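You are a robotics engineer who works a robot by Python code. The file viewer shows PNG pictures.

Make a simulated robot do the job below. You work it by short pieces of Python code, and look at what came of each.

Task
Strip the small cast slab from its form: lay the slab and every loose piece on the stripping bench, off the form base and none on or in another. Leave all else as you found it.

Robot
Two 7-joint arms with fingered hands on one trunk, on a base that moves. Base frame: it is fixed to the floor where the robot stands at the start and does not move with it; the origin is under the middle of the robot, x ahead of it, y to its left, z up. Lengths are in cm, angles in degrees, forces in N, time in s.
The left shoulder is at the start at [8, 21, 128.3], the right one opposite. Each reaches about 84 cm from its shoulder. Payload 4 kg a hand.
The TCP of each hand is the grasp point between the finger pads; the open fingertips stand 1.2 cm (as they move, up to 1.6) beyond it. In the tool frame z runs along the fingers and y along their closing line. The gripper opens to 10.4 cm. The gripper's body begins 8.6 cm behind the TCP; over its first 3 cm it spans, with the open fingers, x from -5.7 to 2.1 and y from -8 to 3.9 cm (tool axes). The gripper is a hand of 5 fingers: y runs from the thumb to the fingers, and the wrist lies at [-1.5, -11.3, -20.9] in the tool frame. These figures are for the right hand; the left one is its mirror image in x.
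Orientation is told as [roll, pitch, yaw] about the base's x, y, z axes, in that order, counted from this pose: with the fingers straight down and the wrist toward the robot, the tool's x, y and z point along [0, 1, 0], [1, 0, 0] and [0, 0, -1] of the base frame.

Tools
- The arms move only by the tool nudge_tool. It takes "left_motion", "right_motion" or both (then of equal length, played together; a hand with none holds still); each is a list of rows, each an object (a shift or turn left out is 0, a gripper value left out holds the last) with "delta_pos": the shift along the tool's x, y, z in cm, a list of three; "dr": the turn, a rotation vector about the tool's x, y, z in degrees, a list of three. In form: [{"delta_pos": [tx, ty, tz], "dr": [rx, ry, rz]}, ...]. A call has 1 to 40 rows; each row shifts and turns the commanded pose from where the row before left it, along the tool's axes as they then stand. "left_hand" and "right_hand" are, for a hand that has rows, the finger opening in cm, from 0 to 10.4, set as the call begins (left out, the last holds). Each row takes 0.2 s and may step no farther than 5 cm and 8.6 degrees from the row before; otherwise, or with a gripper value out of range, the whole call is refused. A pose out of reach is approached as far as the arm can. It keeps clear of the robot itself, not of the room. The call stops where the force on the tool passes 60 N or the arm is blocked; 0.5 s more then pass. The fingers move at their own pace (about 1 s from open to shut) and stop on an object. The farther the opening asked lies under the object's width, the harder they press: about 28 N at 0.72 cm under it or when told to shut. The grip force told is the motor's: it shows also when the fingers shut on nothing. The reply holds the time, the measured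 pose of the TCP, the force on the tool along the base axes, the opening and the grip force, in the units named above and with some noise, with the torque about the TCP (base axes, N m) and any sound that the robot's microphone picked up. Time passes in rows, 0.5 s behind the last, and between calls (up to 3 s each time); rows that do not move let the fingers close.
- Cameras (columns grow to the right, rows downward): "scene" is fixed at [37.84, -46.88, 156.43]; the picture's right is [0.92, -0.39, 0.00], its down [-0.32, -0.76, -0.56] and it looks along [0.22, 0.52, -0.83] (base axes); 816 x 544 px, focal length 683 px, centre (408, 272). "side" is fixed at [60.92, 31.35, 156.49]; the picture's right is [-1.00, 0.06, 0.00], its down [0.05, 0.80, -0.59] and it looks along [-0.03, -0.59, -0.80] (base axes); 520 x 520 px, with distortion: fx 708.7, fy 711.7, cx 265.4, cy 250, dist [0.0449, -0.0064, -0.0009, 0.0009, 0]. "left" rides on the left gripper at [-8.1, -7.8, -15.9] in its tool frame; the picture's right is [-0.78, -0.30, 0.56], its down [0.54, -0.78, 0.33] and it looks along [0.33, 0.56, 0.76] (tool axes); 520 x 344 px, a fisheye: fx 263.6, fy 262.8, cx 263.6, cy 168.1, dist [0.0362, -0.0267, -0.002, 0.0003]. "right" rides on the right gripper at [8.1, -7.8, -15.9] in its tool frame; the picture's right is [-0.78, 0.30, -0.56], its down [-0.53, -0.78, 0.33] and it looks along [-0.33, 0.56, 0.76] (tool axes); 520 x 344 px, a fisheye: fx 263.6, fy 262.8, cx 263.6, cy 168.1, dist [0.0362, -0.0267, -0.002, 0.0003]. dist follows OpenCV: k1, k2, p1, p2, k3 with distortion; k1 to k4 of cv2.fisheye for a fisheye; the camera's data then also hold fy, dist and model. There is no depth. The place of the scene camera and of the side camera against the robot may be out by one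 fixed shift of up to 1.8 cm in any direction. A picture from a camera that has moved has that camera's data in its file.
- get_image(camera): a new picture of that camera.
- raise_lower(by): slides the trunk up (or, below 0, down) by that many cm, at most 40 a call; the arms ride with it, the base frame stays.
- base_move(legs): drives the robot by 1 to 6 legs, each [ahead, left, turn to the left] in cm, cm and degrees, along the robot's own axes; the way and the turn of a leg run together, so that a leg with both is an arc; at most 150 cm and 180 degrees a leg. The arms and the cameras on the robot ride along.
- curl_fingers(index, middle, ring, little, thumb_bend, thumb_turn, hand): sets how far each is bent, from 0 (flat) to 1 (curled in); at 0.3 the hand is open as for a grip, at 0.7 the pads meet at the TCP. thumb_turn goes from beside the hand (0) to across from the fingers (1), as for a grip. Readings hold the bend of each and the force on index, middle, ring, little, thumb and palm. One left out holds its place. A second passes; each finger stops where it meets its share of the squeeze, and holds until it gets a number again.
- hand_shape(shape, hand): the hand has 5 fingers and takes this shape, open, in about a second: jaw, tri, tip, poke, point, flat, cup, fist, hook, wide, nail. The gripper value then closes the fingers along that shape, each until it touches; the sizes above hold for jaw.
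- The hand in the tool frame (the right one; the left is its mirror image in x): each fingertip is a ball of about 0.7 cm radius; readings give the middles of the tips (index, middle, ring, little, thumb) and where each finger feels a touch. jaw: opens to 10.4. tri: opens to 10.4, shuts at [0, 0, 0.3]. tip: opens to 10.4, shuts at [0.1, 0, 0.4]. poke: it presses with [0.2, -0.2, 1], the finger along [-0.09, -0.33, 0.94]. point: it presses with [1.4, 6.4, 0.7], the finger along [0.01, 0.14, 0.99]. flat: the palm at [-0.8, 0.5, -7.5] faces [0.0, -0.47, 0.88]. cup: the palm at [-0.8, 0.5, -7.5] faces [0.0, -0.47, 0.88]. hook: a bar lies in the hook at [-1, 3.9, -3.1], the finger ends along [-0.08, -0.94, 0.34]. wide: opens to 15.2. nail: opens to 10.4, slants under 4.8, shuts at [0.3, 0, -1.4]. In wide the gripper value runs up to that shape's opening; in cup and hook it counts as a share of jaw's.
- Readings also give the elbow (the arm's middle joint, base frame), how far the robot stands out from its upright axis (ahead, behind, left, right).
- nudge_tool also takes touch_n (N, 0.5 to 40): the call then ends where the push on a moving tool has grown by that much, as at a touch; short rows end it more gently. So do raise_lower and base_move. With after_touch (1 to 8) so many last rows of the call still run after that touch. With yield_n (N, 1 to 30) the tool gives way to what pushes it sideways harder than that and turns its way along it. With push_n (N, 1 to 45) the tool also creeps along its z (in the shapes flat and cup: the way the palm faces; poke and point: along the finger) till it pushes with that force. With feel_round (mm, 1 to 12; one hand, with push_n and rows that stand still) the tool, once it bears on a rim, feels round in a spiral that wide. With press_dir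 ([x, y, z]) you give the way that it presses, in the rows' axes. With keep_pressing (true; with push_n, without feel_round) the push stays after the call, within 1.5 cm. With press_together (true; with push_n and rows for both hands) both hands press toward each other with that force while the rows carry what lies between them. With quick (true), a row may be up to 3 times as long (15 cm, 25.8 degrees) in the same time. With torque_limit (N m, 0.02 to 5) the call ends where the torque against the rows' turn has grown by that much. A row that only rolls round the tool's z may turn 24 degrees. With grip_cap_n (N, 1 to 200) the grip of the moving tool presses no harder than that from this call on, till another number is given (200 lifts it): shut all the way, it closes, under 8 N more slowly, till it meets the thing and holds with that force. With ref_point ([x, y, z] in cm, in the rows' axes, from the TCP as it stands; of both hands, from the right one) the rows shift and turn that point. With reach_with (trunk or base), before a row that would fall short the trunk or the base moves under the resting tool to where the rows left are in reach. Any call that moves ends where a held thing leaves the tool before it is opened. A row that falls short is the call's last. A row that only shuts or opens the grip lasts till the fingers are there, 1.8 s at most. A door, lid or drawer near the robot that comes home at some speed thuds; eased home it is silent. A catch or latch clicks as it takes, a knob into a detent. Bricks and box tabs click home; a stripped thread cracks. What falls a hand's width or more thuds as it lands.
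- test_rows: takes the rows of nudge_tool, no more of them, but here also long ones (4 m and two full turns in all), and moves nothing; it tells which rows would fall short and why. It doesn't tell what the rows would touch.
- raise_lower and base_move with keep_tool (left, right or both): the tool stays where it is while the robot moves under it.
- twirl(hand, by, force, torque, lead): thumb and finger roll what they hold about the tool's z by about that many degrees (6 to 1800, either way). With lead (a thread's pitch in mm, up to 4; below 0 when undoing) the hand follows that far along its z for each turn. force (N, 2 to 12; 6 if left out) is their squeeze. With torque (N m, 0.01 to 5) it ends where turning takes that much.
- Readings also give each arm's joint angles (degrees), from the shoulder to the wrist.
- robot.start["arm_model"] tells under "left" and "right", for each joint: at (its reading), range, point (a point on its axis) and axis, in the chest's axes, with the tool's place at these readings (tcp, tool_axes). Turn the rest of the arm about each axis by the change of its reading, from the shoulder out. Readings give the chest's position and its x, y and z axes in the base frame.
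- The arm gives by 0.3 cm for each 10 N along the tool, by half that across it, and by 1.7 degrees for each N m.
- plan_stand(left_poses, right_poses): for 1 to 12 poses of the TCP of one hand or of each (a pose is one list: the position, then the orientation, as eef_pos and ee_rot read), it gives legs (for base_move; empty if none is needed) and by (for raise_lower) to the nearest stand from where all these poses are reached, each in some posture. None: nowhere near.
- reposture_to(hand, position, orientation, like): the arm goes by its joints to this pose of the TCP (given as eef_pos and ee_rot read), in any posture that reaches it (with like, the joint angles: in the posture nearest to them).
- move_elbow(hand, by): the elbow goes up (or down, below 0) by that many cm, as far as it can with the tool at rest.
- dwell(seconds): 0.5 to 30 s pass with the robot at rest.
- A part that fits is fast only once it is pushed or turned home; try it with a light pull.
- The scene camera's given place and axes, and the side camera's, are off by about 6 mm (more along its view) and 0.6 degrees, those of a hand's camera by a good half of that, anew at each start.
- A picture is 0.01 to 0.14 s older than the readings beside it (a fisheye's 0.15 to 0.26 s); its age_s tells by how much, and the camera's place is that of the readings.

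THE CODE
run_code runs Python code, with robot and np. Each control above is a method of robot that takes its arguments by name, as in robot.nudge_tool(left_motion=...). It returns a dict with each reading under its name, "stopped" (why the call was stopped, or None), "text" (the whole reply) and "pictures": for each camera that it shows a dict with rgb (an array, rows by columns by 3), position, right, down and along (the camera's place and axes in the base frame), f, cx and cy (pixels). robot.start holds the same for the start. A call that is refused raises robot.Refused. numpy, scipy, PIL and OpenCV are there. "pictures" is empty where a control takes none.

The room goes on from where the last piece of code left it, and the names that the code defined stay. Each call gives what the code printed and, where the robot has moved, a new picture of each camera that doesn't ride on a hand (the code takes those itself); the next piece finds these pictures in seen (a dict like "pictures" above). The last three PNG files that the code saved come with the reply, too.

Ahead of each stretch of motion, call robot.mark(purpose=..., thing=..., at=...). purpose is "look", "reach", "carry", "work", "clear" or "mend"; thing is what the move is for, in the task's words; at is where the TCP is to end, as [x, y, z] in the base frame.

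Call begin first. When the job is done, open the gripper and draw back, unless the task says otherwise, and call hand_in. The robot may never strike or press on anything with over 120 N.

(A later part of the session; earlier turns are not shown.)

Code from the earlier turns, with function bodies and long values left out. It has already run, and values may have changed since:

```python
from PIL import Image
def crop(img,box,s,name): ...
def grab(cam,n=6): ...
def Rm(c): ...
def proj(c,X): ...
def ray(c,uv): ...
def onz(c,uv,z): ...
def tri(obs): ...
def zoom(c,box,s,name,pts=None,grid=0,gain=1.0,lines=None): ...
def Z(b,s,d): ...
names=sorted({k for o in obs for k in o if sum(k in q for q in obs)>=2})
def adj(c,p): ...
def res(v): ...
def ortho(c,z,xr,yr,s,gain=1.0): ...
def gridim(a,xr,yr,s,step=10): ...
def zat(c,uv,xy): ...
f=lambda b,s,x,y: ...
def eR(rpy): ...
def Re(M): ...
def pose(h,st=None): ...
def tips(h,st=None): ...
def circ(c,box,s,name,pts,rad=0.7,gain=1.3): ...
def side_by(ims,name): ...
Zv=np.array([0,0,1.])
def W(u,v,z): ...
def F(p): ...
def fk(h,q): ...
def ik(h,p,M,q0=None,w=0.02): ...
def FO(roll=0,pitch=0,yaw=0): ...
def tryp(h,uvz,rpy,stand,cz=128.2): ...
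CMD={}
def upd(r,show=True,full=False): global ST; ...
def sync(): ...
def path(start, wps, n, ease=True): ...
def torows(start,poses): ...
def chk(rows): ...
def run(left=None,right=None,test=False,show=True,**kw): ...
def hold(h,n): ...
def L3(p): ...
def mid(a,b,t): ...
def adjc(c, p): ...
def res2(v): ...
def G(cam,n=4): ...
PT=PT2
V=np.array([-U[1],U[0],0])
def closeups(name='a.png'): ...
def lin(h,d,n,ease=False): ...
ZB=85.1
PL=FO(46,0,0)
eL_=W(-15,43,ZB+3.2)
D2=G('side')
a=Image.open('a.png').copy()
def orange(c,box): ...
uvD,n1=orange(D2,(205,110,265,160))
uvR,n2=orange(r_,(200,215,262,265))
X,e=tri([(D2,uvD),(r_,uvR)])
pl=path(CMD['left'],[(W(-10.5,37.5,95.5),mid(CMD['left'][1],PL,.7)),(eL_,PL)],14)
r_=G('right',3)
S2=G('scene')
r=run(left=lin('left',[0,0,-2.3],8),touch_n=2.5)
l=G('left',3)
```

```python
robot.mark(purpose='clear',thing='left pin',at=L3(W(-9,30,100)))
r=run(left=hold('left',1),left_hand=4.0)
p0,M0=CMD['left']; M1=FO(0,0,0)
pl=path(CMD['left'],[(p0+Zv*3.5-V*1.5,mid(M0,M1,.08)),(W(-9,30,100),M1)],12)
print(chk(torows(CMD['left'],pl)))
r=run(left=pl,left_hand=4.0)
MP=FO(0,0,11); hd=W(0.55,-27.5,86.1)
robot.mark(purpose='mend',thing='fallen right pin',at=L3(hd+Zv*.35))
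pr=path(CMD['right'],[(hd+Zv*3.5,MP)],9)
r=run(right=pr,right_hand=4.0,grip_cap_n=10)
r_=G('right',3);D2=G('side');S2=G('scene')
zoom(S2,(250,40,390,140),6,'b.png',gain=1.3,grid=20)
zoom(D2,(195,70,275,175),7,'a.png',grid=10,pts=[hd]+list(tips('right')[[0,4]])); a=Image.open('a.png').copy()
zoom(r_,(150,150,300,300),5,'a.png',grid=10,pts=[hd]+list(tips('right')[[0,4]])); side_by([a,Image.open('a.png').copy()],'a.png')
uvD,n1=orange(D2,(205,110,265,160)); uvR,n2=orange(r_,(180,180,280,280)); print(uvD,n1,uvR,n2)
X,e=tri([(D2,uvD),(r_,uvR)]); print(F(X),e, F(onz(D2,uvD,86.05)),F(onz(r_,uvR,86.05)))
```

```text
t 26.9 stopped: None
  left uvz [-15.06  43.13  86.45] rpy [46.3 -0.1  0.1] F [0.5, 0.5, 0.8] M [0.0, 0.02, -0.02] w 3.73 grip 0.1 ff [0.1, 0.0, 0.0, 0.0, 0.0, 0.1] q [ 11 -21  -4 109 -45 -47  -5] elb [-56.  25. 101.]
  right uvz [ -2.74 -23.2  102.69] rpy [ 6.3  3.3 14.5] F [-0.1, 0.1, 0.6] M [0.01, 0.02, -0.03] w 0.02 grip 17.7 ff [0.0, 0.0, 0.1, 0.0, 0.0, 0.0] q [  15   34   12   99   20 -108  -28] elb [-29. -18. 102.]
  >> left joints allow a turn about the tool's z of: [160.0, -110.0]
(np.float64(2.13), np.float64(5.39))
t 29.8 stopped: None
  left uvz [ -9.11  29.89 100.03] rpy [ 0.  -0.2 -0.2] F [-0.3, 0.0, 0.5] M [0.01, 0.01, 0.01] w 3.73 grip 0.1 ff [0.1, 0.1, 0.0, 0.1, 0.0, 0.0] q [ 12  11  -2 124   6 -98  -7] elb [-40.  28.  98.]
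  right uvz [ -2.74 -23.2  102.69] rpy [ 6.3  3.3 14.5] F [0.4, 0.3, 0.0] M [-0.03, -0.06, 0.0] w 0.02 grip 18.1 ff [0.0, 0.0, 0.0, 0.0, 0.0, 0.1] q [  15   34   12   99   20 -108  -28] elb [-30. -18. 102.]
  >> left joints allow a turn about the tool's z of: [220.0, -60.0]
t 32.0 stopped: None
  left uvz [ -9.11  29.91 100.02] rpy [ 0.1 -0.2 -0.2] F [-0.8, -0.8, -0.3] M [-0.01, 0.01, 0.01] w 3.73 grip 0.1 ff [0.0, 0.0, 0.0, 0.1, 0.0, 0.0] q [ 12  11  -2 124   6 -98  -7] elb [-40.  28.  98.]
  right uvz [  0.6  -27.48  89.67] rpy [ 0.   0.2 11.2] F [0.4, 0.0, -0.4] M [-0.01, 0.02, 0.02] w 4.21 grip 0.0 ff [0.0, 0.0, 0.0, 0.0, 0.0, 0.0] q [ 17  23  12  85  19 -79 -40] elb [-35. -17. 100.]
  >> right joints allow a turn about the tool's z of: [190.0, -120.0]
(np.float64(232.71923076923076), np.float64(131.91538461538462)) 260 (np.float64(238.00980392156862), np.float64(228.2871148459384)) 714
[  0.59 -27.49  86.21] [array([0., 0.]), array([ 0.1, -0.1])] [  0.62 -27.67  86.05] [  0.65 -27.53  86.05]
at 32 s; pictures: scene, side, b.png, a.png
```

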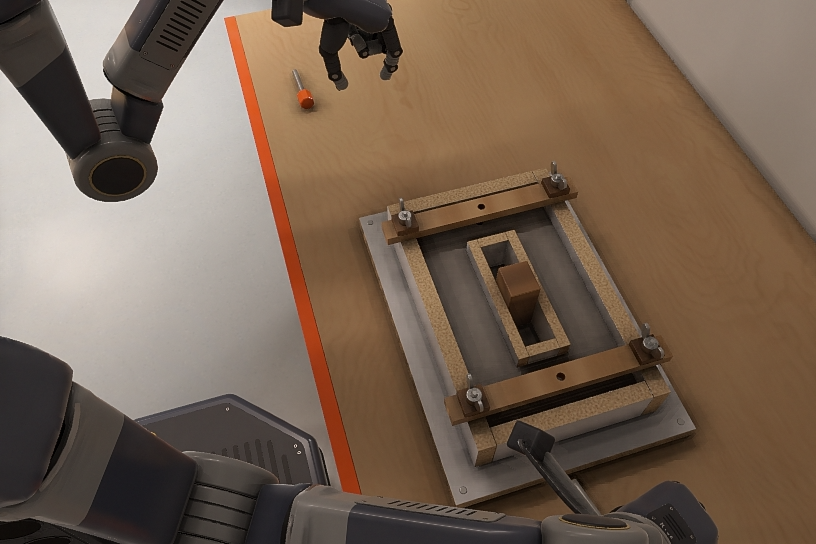

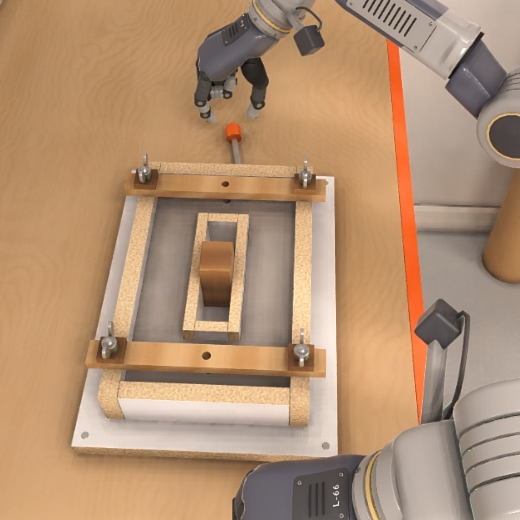

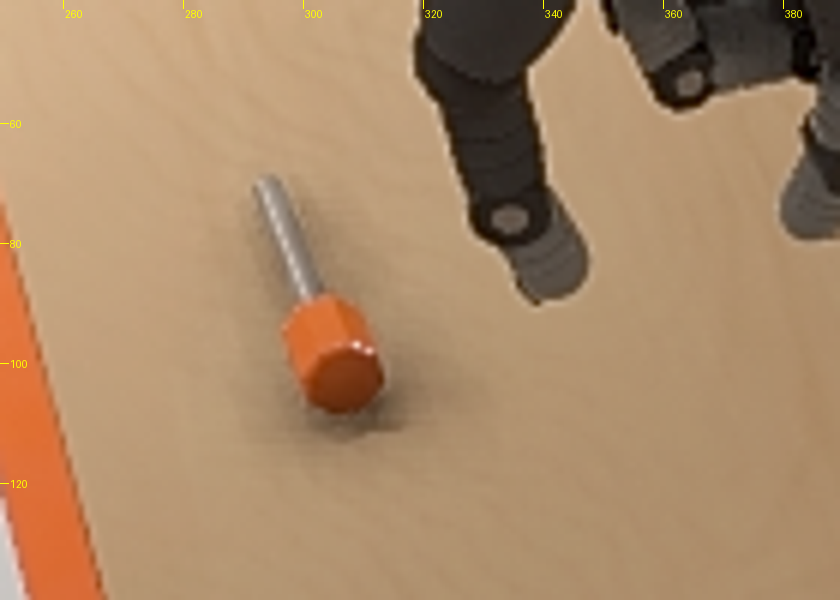

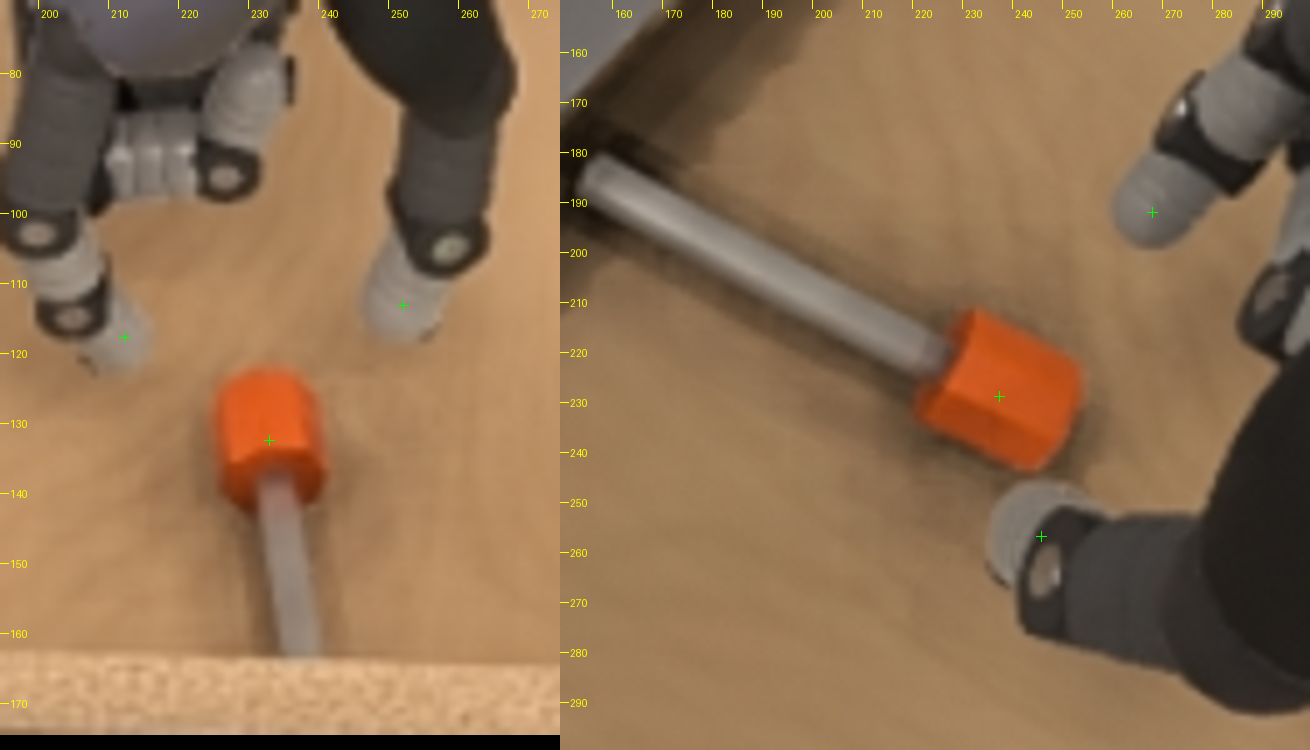

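```python
g=W(0.56,-27.3,86.38)
r=run(right=path(CMD['right'],[(g,MP)],5))
r=run(right=hold('right',1),right_hand=0,grip_cap_n=9)
print(r['right_fingertips'])
r_=G('right',3); zoom(r_,(140,140,320,300),4,'a.png',grid=10)
```

```text
t 33.5 stopped: None
  left uvz [ -9.12  29.92 100.02] rpy [ 0.1 -0.2 -0.2] F [-0.9, 0.0, -0.1] M [-0.01, 0.0, 0.0] w 3.73 grip 0.1 ff [0.0, 0.0, 0.1, 0.0, 0.1, 0.0] q [ 12  11  -2 124   6 -98  -7] elb [-40.  28.  98.]
  right uvz [  0.65 -27.38  86.35] rpy [ 0.   0.2 11.2] F [0.7, 0.4, 0.4] M [0.02, 0.01, 0.01] w 4.21 grip 0.1 ff [0.0, 0.0, 0.0, 0.1, 0.1, 0.0] q [ 17  21  12  81  20 -73 -42] elb [-36. -17. 100.]
  >> right joints allow a turn about the tool's z of: [180.0, -110.0]
t 35.4 stopped: None
  left uvz [ -9.12  29.92 100.02] rpy [ 0.1 -0.2 -0.2] F [-0.3, 0.4, 0.3] M [0.04, -0.03, 0.0] w 3.73 grip 0.1 ff [0.0, 0.0, 0.0, 0.1, 0.1, 0.0] q [ 12  11  -2 124   6 -98  -7] elb [-40.  28.  98.]
  right uvz [  0.65 -27.38  86.37] rpy [-0.1  0.2 11.2] F [-0.2, 1.0, 0.2] M [-0.01, -0.01, 0.02] w 2.05 grip 9.2 ff [7.1, 0.0, 0.0, 0.1, 7.2, 0.0] q [ 17  21  12  81  20 -73 -42] elb [-36. -17. 100.]
  >> right joints allow a turn about the tool's z of: [180.0, -110.0]
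[[0.15, 1.69, 0.24], [-0.69, -0.37, -5.19], [-2.52, -0.67, -6.02], [-3.6, -0.78, -6.58], [-0.01, -1.53, 0.19]]
at 35 s; pictures: scene, side, a.png
```

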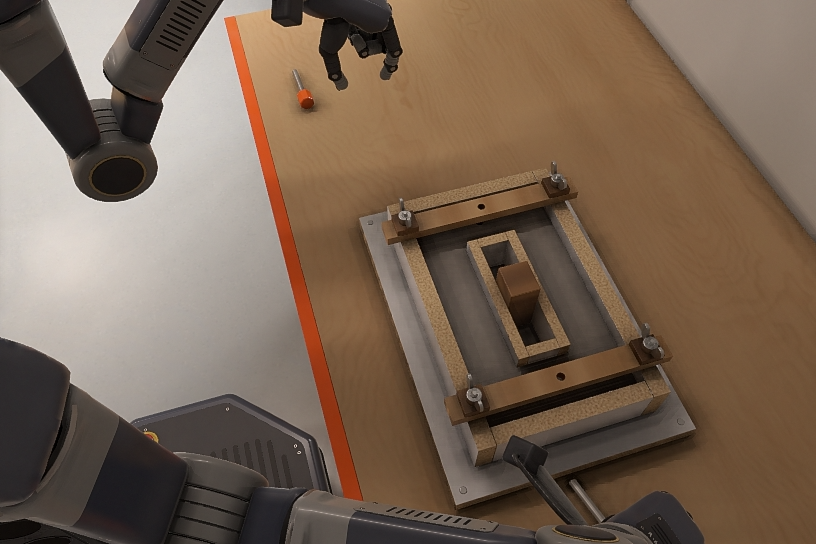

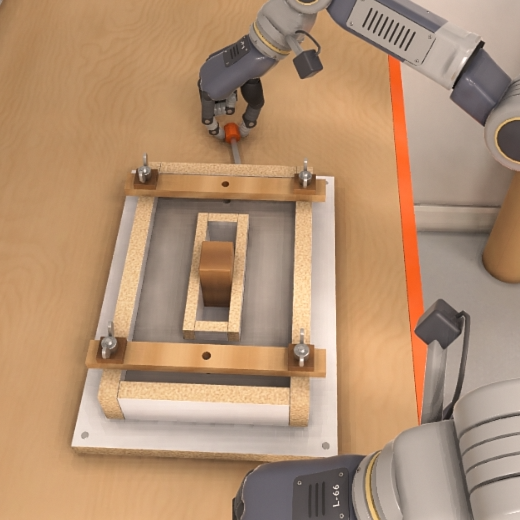

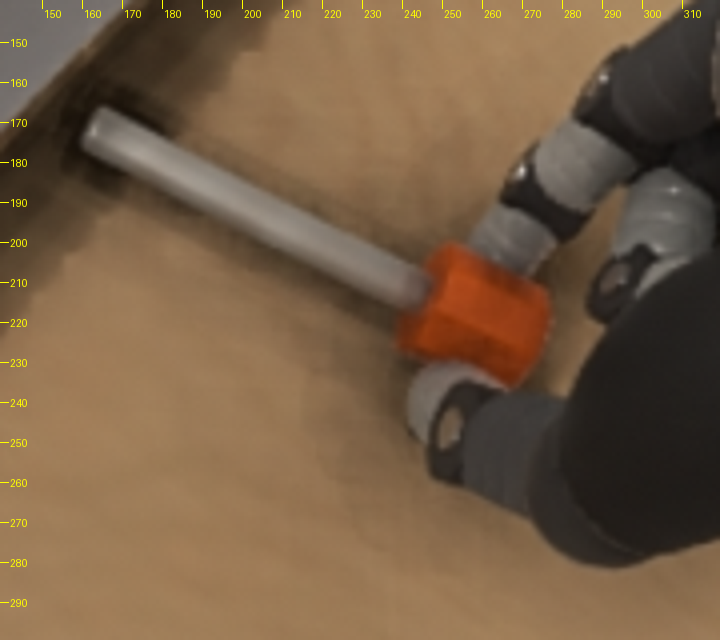

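```python
robot.mark(purpose='mend',thing='fallen right pin to its place on the stripping bench',at=L3(W(-15.5,-40,86.4)))
M1=FO(0,0,0)
pr=path(CMD['right'],[(W(-0.3,-29,88.0),mid(MP,M1,.1)),(W(-13.8,-38.6,88.0),mid(MP,M1,.9)),(W(-15.5,-40,86.42),M1)],14)
print(chk(torows(CMD['right'],pr)))
r=run(right=pr)
r_=G('right',3); zoom(r_,(140,140,320,300),4,'a.png',grid=10)
```

```text
(np.float64(2.18), np.float64(1.05))
t 38.6 stopped: None
  left uvz [ -9.13  29.89 100.03] rpy [ 0.1 -0.2 -0.2] F [-0.5, 0.6, -0.2] M [0.01, 0.06, -0.01] w 3.73 grip 0.0 ff [0.0, 0.0, 0.1, 0.1, 0.1, 0.1] q [ 12  11  -2 123   6 -98  -7] elb [-40.  28.  98.]
  right uvz [-15.4  -39.88  86.65] rpy [-0.1  0.1  0.2] F [0.3, 0.5, -0.1] M [0.01, 0.02, 0.02] w 1.99 grip 8.8 ff [6.9, 0.1, 0.0, 0.0, 6.9, 0.0] q [ 36  11  24  94  27 -85 -59] elb [-41. -16.  99.]
  >> right joints allow a turn about the tool's z of: [240.0, -160.0]
at 39 s; pictures: scene, side, a.png
```

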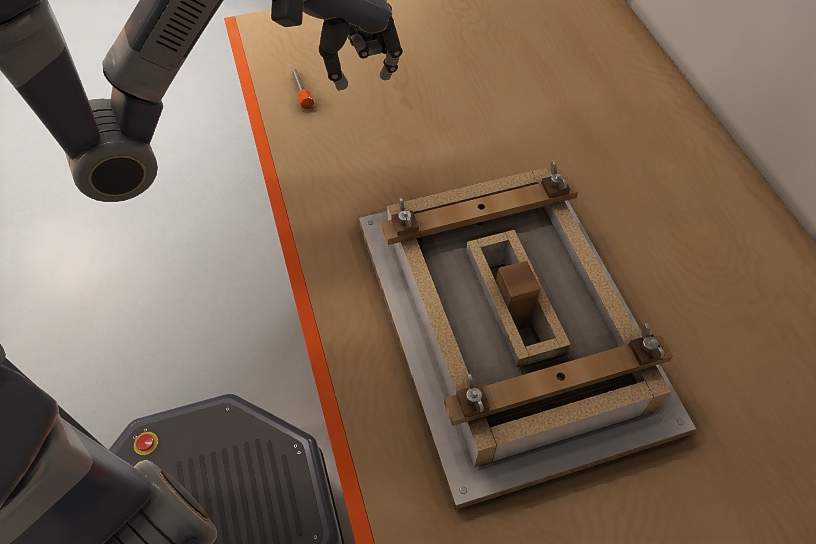

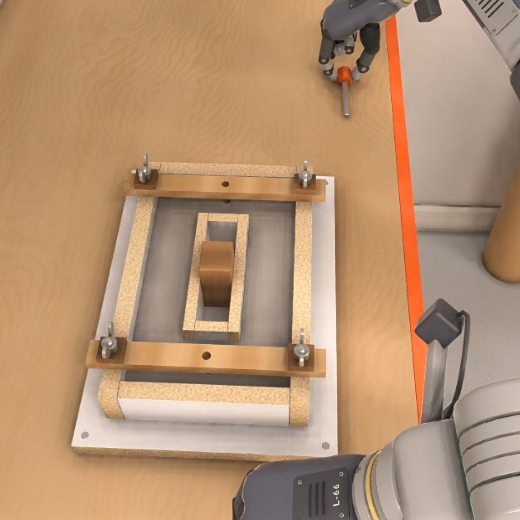

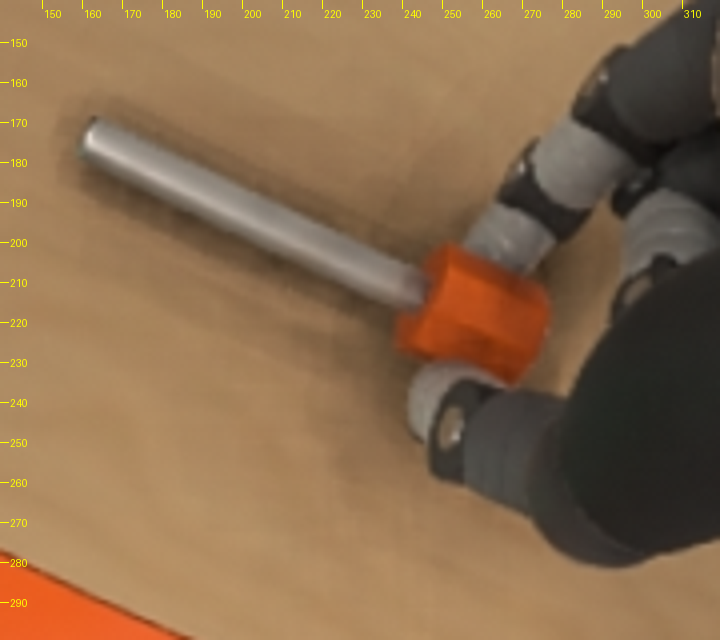

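```python
robot.mark(purpose='clear',thing='right pin',at=L3(W(-3,-24,101)))
r=run(right=hold('right',1),right_hand=4.2)
p0,M0=CMD['right']; FR=FO(0,0,90); FL=FO(0,0,-90)
pr=path(CMD['right'],[(p0+Zv*4,mid(M0,FR,.03)),(W(-3,-24,101),FR)],17)
run(right=pr,test=True)
r=run(right=pr)
robot.mark(purpose='reach',thing='core (box-out) in the slab',at=L3(W(0,0,93.45)))
r=upd(robot.hand_shape(shape='tri',hand='left')); print(r['left_fingertips'])
```

```text
t 40.3 stopped: None
  left uvz [ -9.13  29.89 100.03] rpy [ 0.1 -0.2 -0.2] F [0.6, -0.7, -0.4] M [0.01, -0.01, 0.02] w 3.73 grip 0.0 ff [0.1, 0.1, 0.0, 0.1, 0.0, 0.0] q [ 12  11  -2 123   6 -98  -7] elb [-40.  28.  98.]
  right uvz [-15.37 -39.9   86.65] rpy [-0.1  0.1  0.2] F [-0.3, 0.6, 0.2] M [-0.01, 0.02, 0.0] w 4.21 grip 0.1 ff [0.1, 0.0, 0.1, 0.0, 0.0, 0.0] q [ 36  11  24  94  27 -85 -59] elb [-41. -16.  99.]
  >> right joints allow a turn about the tool's z of: [240.0, -160.0]
{'right_motion': (np.float64(2.2), np.float64(7.21))}
every row is in reach
right fingertips at the last pose, as now bent (base frame): [[58.6, -35.9, 100.7], [59.1, -39.0, 105.8], [60.7, -39.6, 106.8], [61.9, -39.8, 107.3], [58.0, -41.5, 100.8]]
t 44.2 stopped: None
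  left uvz [ -9.1   29.89 100.02] rpy [ 0.1 -0.2 -0.2] F [-0.3, -0.6, 1.2] M [-0.01, 0.0, 0.0] w 3.73 grip 0.0 ff [0.0, 0.0, 0.0, 0.1, 0.1, 0.0] q [ 12  11  -2 124   6 -98  -7] elb [-41.  28.  99.]
  right uvz [ -3.   -23.89 101.21] rpy [-0.1  0.3 90.2] F [-0.5, 0.0, 0.2] M [-0.01, 0.01, 0.0] w 4.26 grip 0.0 ff [0.0, 0.0, 0.0, 0.0, 0.1, 0.0] q [  50   57  -47   68   79 -108  -82] elb [-30. -34. 111.]
  >> right joints allow a turn about the tool's z of: [150.0, -100.0]
t 45.1 stopped: None
  left uvz [ -9.13  29.87 100.03] rpy [ 0.1 -0.2 -0.2] F [-0.4, -0.4, -0.4] M [-0.03, -0.01, -0.01] w 9.59 grip 0.2 ff [0.0, 0.0, 0.0, 0.1, 0.0, 0.0] q [ 12  11  -2 124   6 -98  -7] elb [-41.  28.  99.]
  right uvz [ -3.04 -23.95 101.21] rpy [-0.2  0.2 90.1] F [-0.4, -0.2, 0.4] M [-0.01, 0.0, -0.02] w 4.26 grip 0.1 ff [0.0, 0.1, 0.0, 0.0, 0.1, 0.0] q [  50   57  -47   68   79 -108  -82] elb [-30. -34. 111.]
[[-0.83, 5.75, 0.28], [0.9, 5.32, 0.42], [2.41, -0.7, -5.52], [3.65, -0.82, -6.17], [-0.03, -5.86, 0.2]]
at 45 s; pictures: scene, side
```

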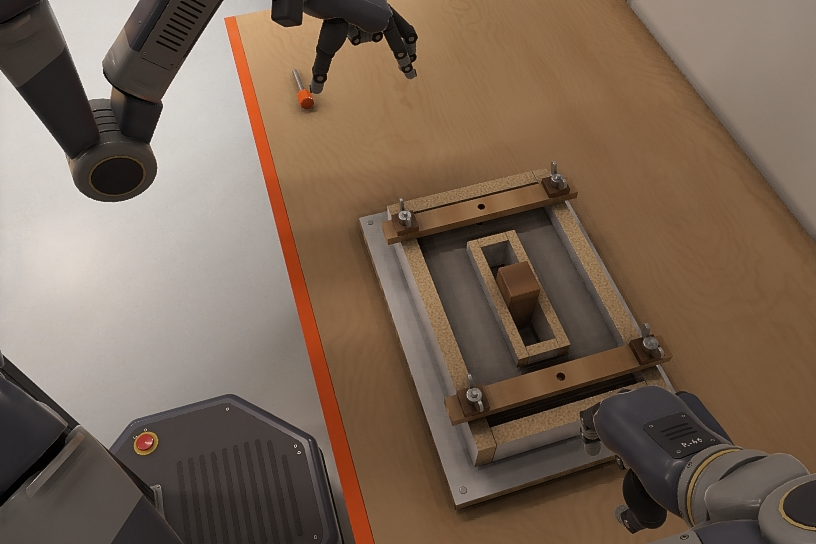

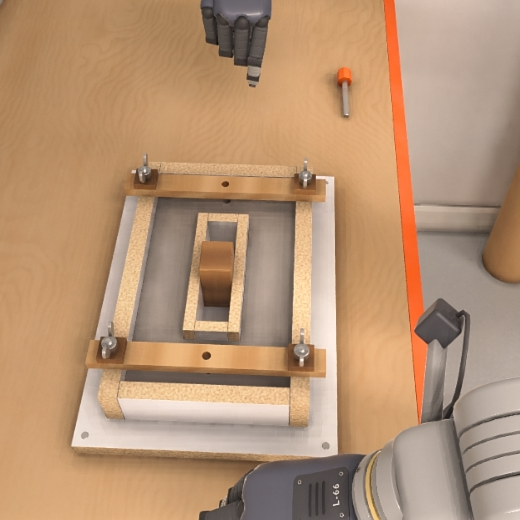

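```python
M1=FO(0,0,0)
pl=path(CMD['left'],[(W(-2.5,8,100),M1),(W(0,0.1,97),M1),(W(0,0,93.45),M1)],16)
run(left=pl,test=True)
r=run(left=pl,left_hand=6.4)
print(r['left_fingertips'])
l=G('left',3);r_=G('right',3)
zoom(l,(170,100,400,320),3.3,'a.png',gain=1.2,pts=[PT[k] for k in names]); a=Image.open('a.png').copy()
zoom(r_,(100,0,330,220),3.3,'a.png',gain=1.2); side_by([a,Image.open('a.png').copy()],'a.png')
```

```text
{'left_motion': (np.float64(3.09), np.float64(0.0))}
every row is in reach
left fingertips at the last pose, as now bent (base frame): [[69.3, -16.8, 93.3], [69.4, -15.0, 93.2], [63.1, -12.7, 99.1], [63.2, -11.5, 99.8], [57.6, -14.7, 93.4]]
t 48.7 stopped: None
  left uvz [-0.1  -0.31 93.67] rpy [ 0.1 -0.3 -0.3] F [0.8, -0.4, 0.2] M [-0.02, 0.01, 0.0] w 6.57 grip 0.1 ff [0.1, 0.0, 0.0, 0.1, 0.0, 0.0] q [-25  34 -20  79 -14 -84  43] elb [-30.  22. 102.]
  right uvz [ -3.11 -23.84 101.15] rpy [-0.2  0.2 90.1] F [-0.7, 0.6, 0.6] M [0.0, -0.02, -0.01] w 4.26 grip 0.1 ff [0.1, 0.0, 0.0, 0.1, 0.0, 0.0] q [  50   57  -47   68   79 -108  -82] elb [-30. -34. 111.]
  >> left joints allow a turn about the tool's z of: [140.0, -90.0]
[[-0.94, 3.88, 0.38], [0.86, 3.84, 0.37], [2.41, -0.7, -5.52], [3.61, -0.84, -6.23], [0.04, -3.87, 0.28]]
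at 49 s; pictures: scene, side, a.png
```

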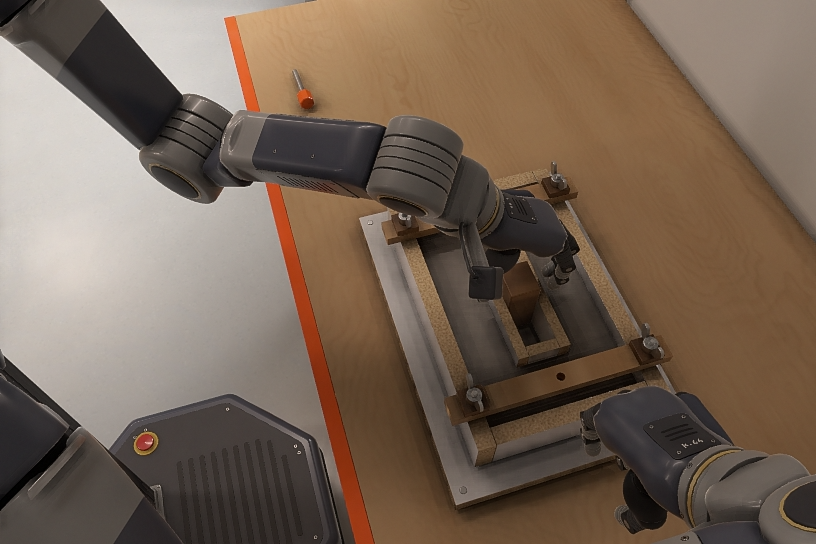

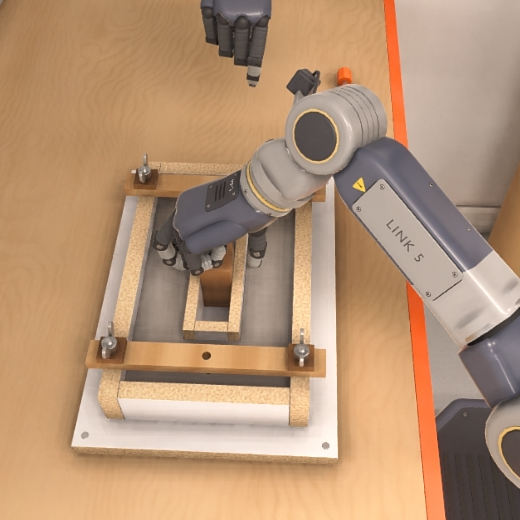

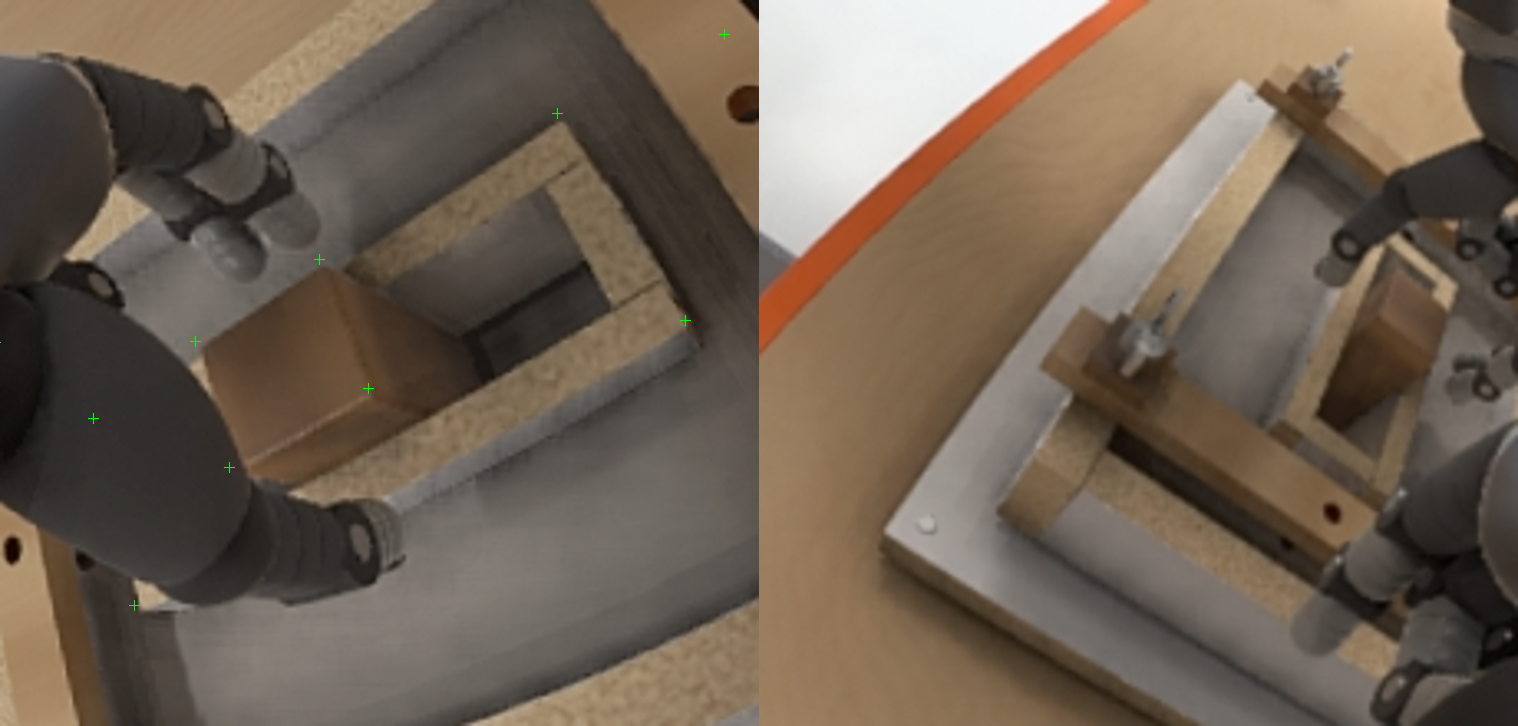

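```python
sync()
r=run(left=path(CMD['left'],[(W(0,0,93.35),M1)],2,ease=False)+[(W(0,0,93.35),M1)]*4,left_hand=0,grip_cap_n=26)
print(r['left_fingertips'])
robot.mark(purpose='work',thing='core: draw it out of the slab',at=L3(W(0,0,102)))
r=run(left=lin('left',[0,0,3.6],9),touch_n=22)
l=G('left',3);r_=G('right',3)
zoom(l,(170,100,400,320),3.3,'a.png',gain=1.2); a=Image.open('a.png').copy()
zoom(r_,(100,0,330,220),3.3,'a.png',gain=1.2); side_by([a,Image.open('a.png').copy()],'a.png')
```

```text
t 50.4 stopped: None
  left uvz [ 0.04  0.13 93.41] rpy [-0.5  0.   0.2] F [0.3, 0.9, 0.2] M [0.01, 0.0, -0.01] w 3.32 grip 13.8 ff [0.9, 0.6, 0.1, 0.0, 1.1, 0.0] q [-25  33 -20  79 -14 -83  43] elb [-30.  22. 102.]
  right uvz [ -3.08 -23.85 101.14] rpy [-0.2  0.2 90.1] F [0.3, -0.2, 0.8] M [-0.01, 0.0, 0.02] w 4.26 grip 0.0 ff [0.0, 0.0, 0.0, 0.0, 0.1, 0.0] q [  50   57  -47   68   79 -108  -82] elb [-30. -34. 111.]
  >> left joints allow a turn about the tool's z of: [140.0, -90.0]
[[-0.92, 2.27, 0.41], [0.91, 2.32, 0.4], [2.41, -0.7, -5.52], [3.61, -0.84, -6.23], [-0.01, -2.52, 0.37]]
t 53.3 stopped: None
  left uvz [-0.06  0.24 96.79] rpy [-0.2  0.1  0.3] F [1.8, -1.4, -0.1] M [-0.03, -0.05, -0.01] w 2.53 grip 26.5 ff [13.4, 12.6, 0.0, 0.0, 25.2, 0.0] q [-25  36 -19  82 -13 -89  41] elb [-29.  21. 103.]
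  right uvz [ -3.09 -23.85 101.14] rpy [-0.2  0.2 90.1] F [-0.1, -1.1, 0.0] M [-0.01, 0.04, -0.01] w 4.26 grip 0.1 ff [0.0, 0.0, 0.1, 0.0, 0.0, 0.1] q [  50   57  -47   68   79 -108  -82] elb [-30. -34. 111.]
  >> left joints allow a turn about the tool's z of: [150.0, -100.0] | heard: pop
at 53 s; pictures: scene, side, a.png
```

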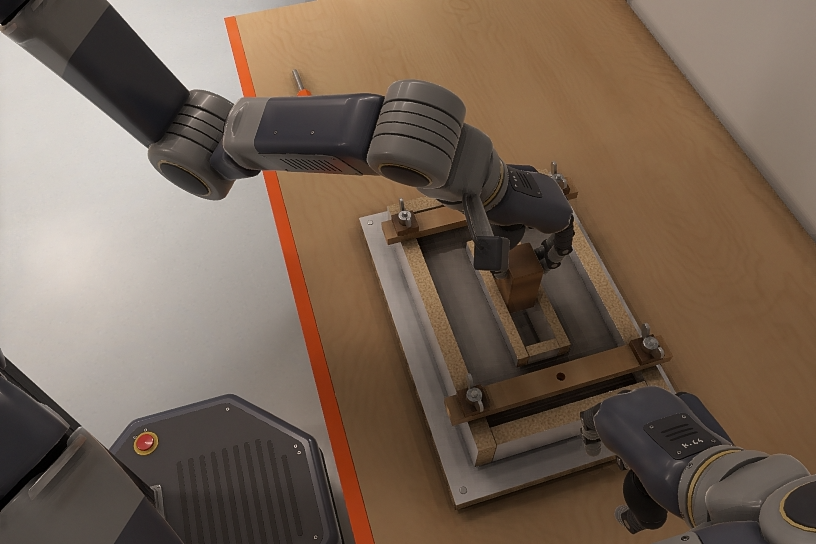

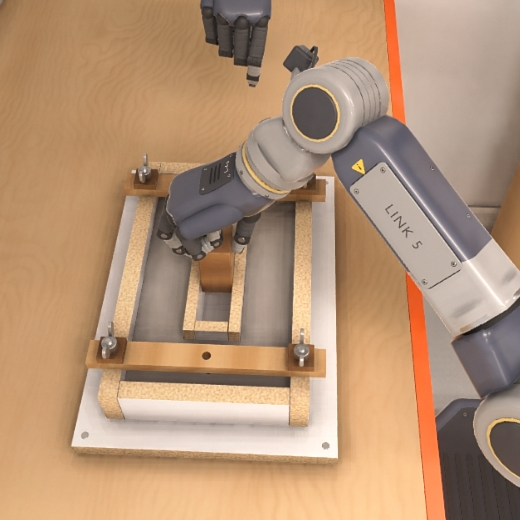

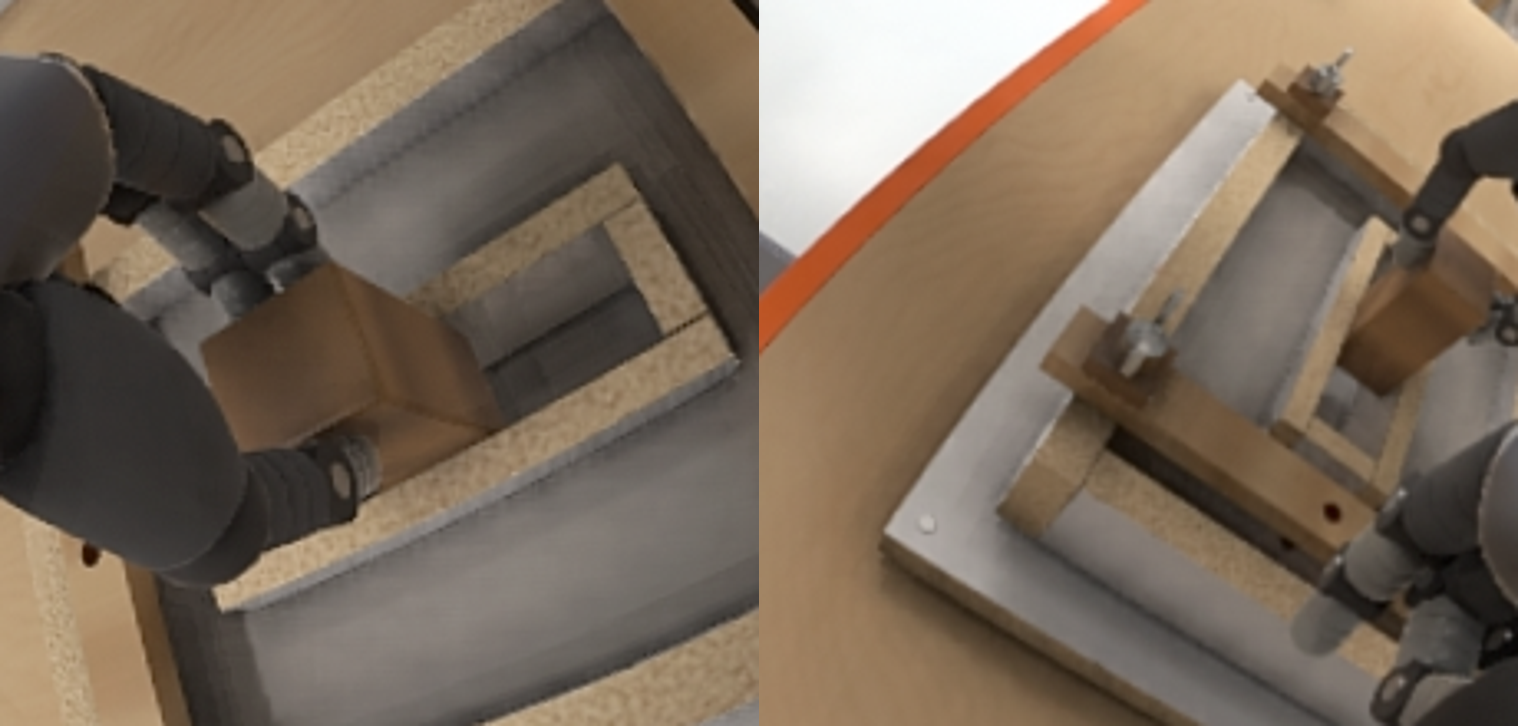

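```python
robot.mark(purpose='work',thing='spreader block: draw it out of the core box',at=L3(W(0,0,102.5)))
r=run(left=lin('left',[0,0,5.5],5))
l=G('left',4);r_=G('right',4);S2=G('scene');D2=G('side')
zoom(l,(200,110,430,330),3.3,'a.png',gain=1.4); a=Image.open('a.png').copy()
zoom(r_,(220,0,370,160),4.5,'a.png',gain=1.2); side_by([a,Image.open('a.png').copy()],'a.png')
zoom(S2,(450,200,600,380),5,'b.png',gain=1.5); a=Image.open('b.png').copy()
zoom(D2,(160,170,280,350),5,'b.png'); side_by([a,Image.open('b.png').copy()],'b.png')
```

```text
t 54.7 stopped: None
  left uvz [ -0.05   0.06 102.34] rpy [-0.2  0.2  0.3] F [-0.2, -0.4, -1.4] M [-0.01, -0.03, -0.03] w 2.53 grip 26.1 ff [13.0, 12.3, 0.0, 0.0, 25.4, 0.0] q [-26  42 -18  84 -12 -97  39] elb [-27.  20. 105.]
  right uvz [ -3.1  -23.85 101.14] rpy [-0.3  0.2 90.1] F [0.2, -0.9, -0.3] M [-0.02, 0.01, 0.01] w 4.26 grip 0.2 ff [0.1, 0.0, 0.1, 0.1, 0.1, 0.0] q [  50   57  -47   68   79 -108  -82] elb [-30. -34. 111.]
  >> left joints allow a turn about the tool's z of: [150.0, -100.0]
at 55 s; pictures: scene, side, a.png, b.png
```

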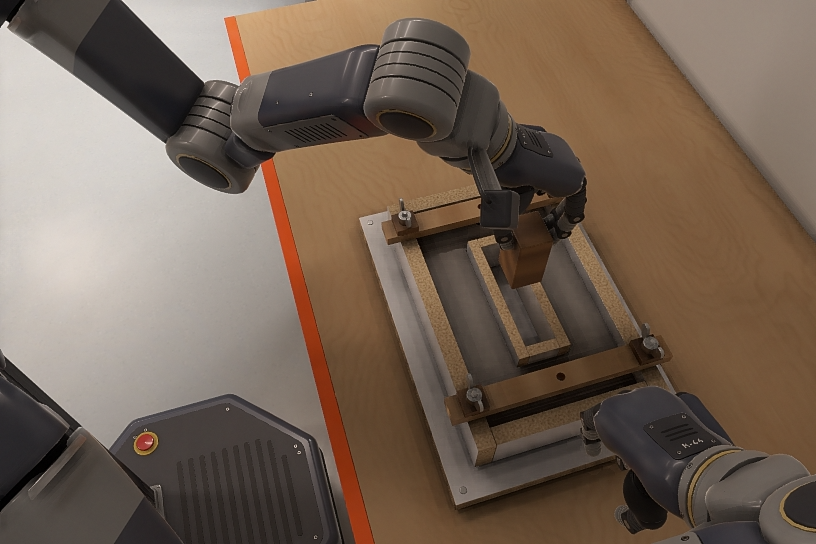

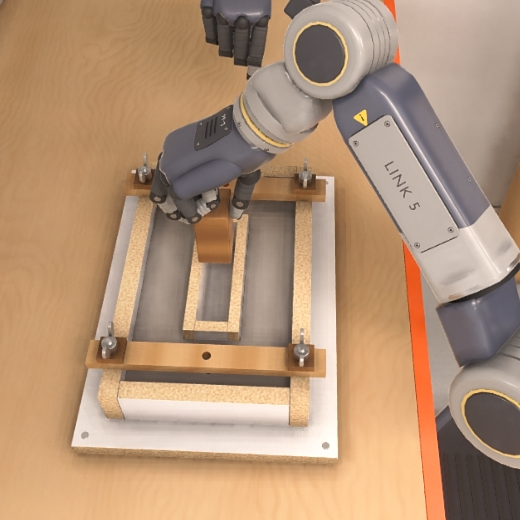

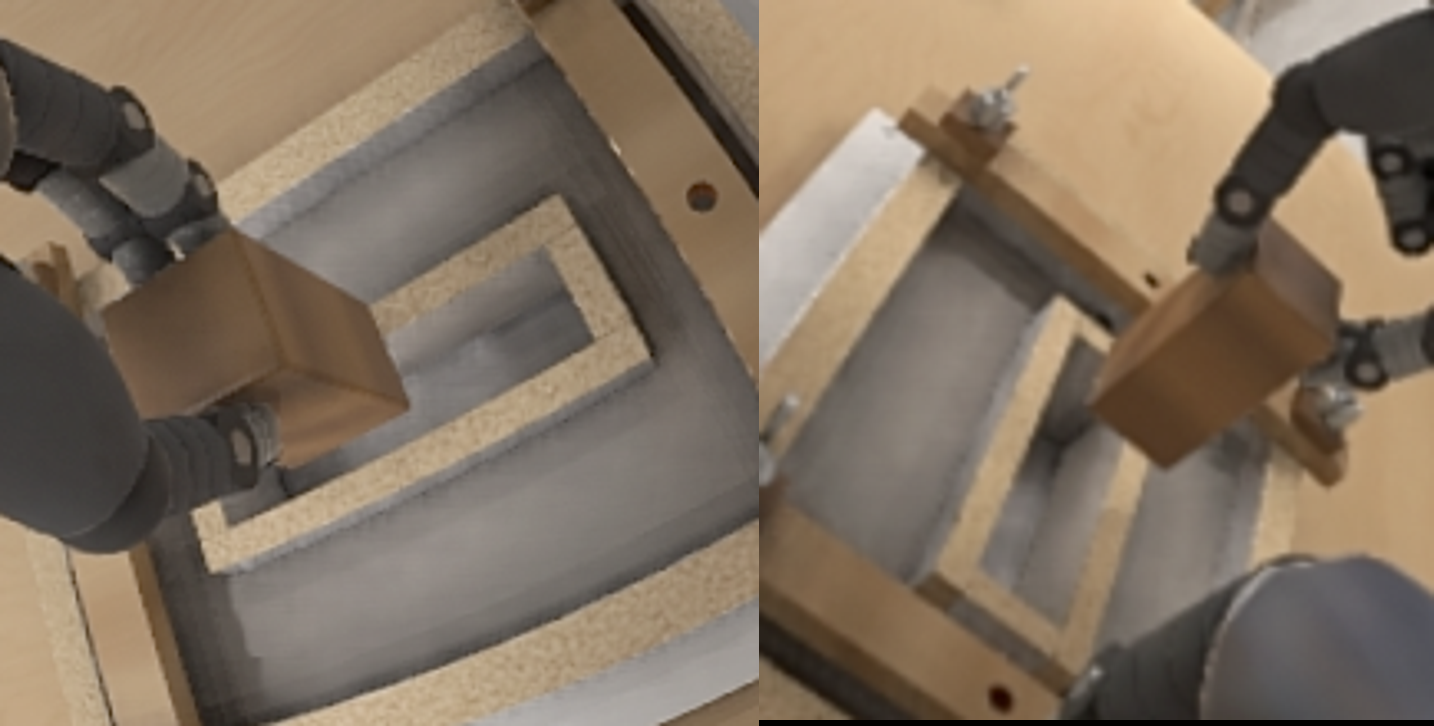

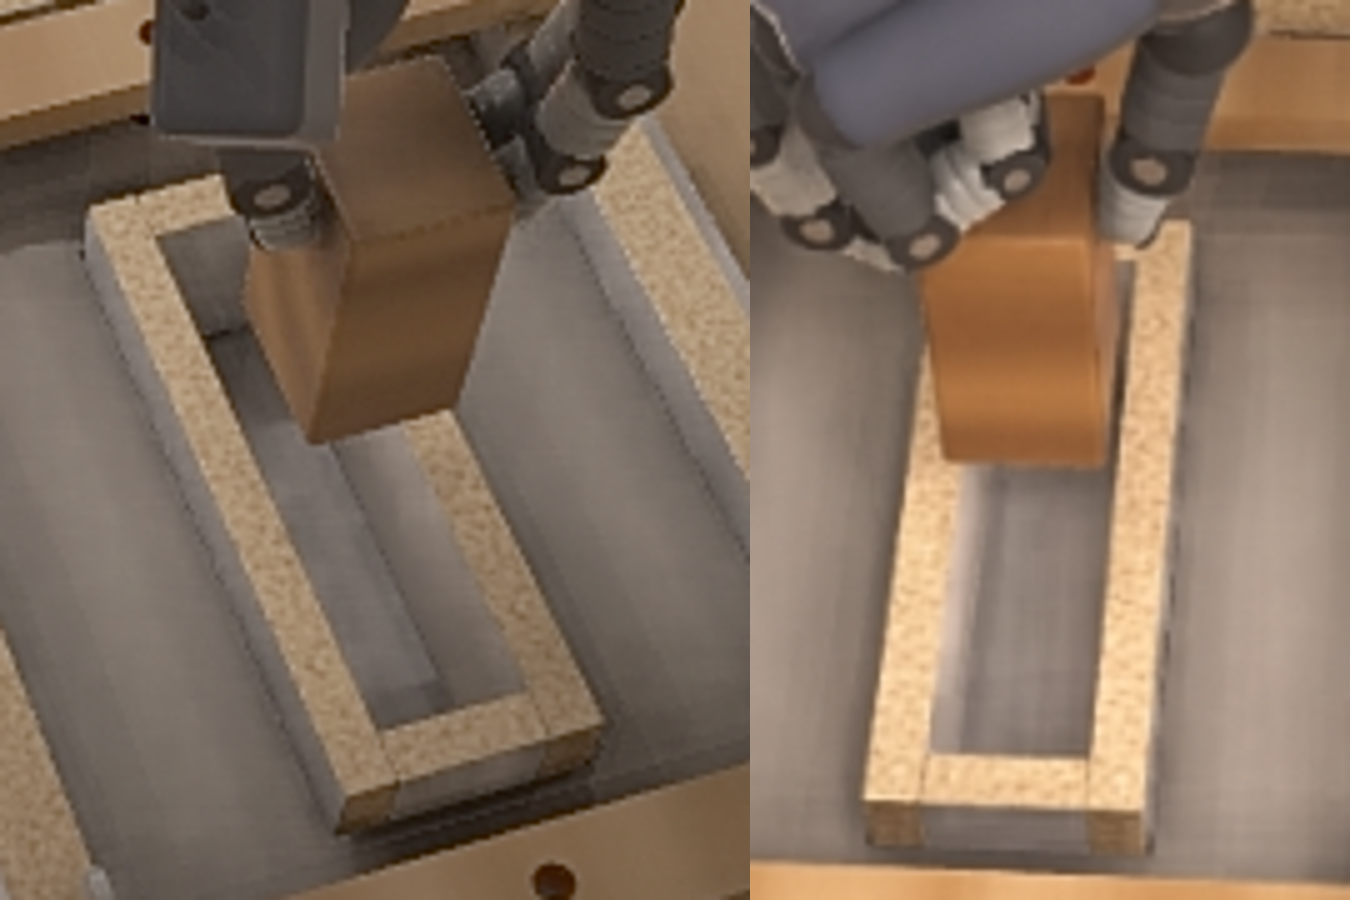

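```python
def state(h): return pose(h)
def setdown(h,depth=1.4,n=4,touch=3.0):
    return run(**{h:lin(h,[0,0,-depth],n)},touch_n=touch)
robot.mark(purpose='carry',thing='spreader block to the stripping bench',at=L3(W(19.5,24,91.6)))
pl=path(CMD['left'],[(W(3,12,103.6),M1),(W(14,21.5,101),M1),(W(19.3,24,94.5),M1),(W(19.5,24,92.5),M1)],17)
run(left=pl,test=True)
r=run(left=pl)
r=setdown('left',1.6,5)
```

```text
{'left_motion': (np.float64(3.12), np.float64(0.0))}
every row is in reach
left fingertips at the last pose, as now bent (base frame): [[87.4, 5.9, 91.8], [87.5, 7.6, 91.8], [85.3, 9.6, 98.8], [85.2, 10.8, 99.3], [83.1, 7.3, 92.0]]
t 58.5 stopped: None
  left uvz [19.62 24.23 92.15] rpy [-0.3  0.2  0.3] F [-0.7, -0.3, -0.3] M [0.01, -0.02, 0.03] w 2.53 grip 26.0 ff [12.9, 12.3, 0.0, 0.0, 25.1, 0.1] q [  1  52  -8  44   3 -59   5] elb [-22.  28. 108.]
  right uvz [ -3.14 -23.84 101.16] rpy [-0.1  0.1 90.1] F [-0.2, 0.4, 0.5] M [0.0, 0.03, 0.0] w 4.26 grip 0.0 ff [0.0, 0.1, 0.1, 0.0, 0.1, 0.0] q [  50   57  -46   68   79 -108  -82] elb [-30. -34. 111.]
  >> left joints allow a turn about the tool's z of: [50.0, -60.0]
t 59.9 stopped: stopped in row 5 (left hand): the force on the tool changed by as much as was asked; the commanded pose now lies on the row's line, as far along as the tool got
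  left uvz [19.27 24.15 91.46] rpy [-0.3  0.2  0.3] F [0.1, 1.1, 0.5] M [-0.01, 0.03, -0.01] w 2.53 grip 26.2 ff [13.2, 12.3, 0.0, 0.0, 25.3, 0.0] q [  1  52  -8  44   3 -58   5] elb [-22.  28. 108.]
  right uvz [ -3.13 -23.85 101.16] rpy [-0.1  0.1 90.1] F [-0.2, -0.7, 0.4] M [-0.03, 0.0, 0.03] w 4.26 grip 0.0 ff [0.0, 0.0, 0.0, 0.0, 0.0, 0.0] q [  50   57  -46   68   79 -108  -82] elb [-30. -34. 111.]
  >> left joints allow a turn about the tool's z of: [50.0, -60.0] | stopped in row 5 (left hand): the force on the tool changed by as much as was asked; the commanded pose now lies on the row's line, as far along as the tool got
at 60 s; pictures: scene, side
```

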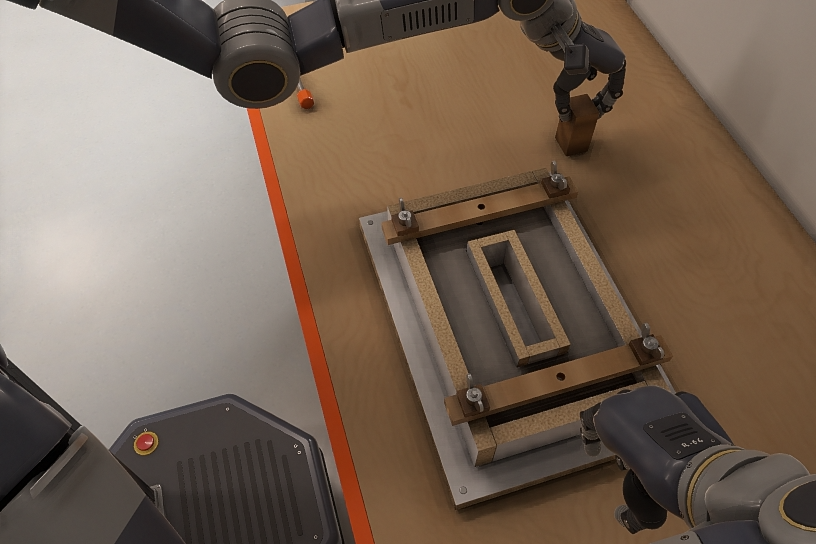

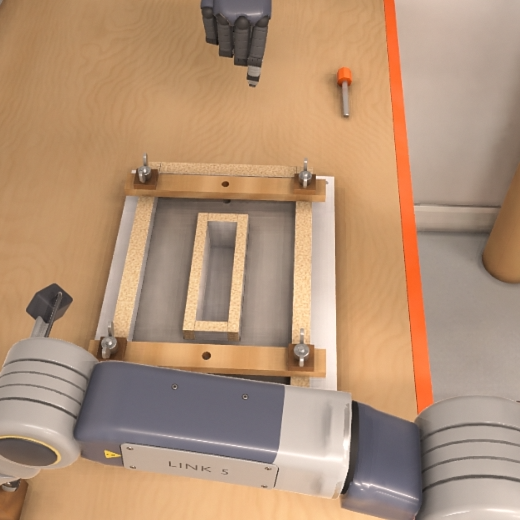

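```python
S3=G('scene',10);D3=G('side',10);R3=G('right',10)
zoom(S3,(455,220,585,375),6.5,'a.png',gain=1.5,grid=20); a=Image.open('a.png').copy()
zoom(D3,(170,200,262,350),6.7,'a.png',grid=20); side_by([a,Image.open('a.png').copy()],'a.png')
zoom(R3,(130,10,340,230),5.5,'b.png',gain=1.3,grid=20)
```

```text
at 60 s; pictures: a.png, b.png
```

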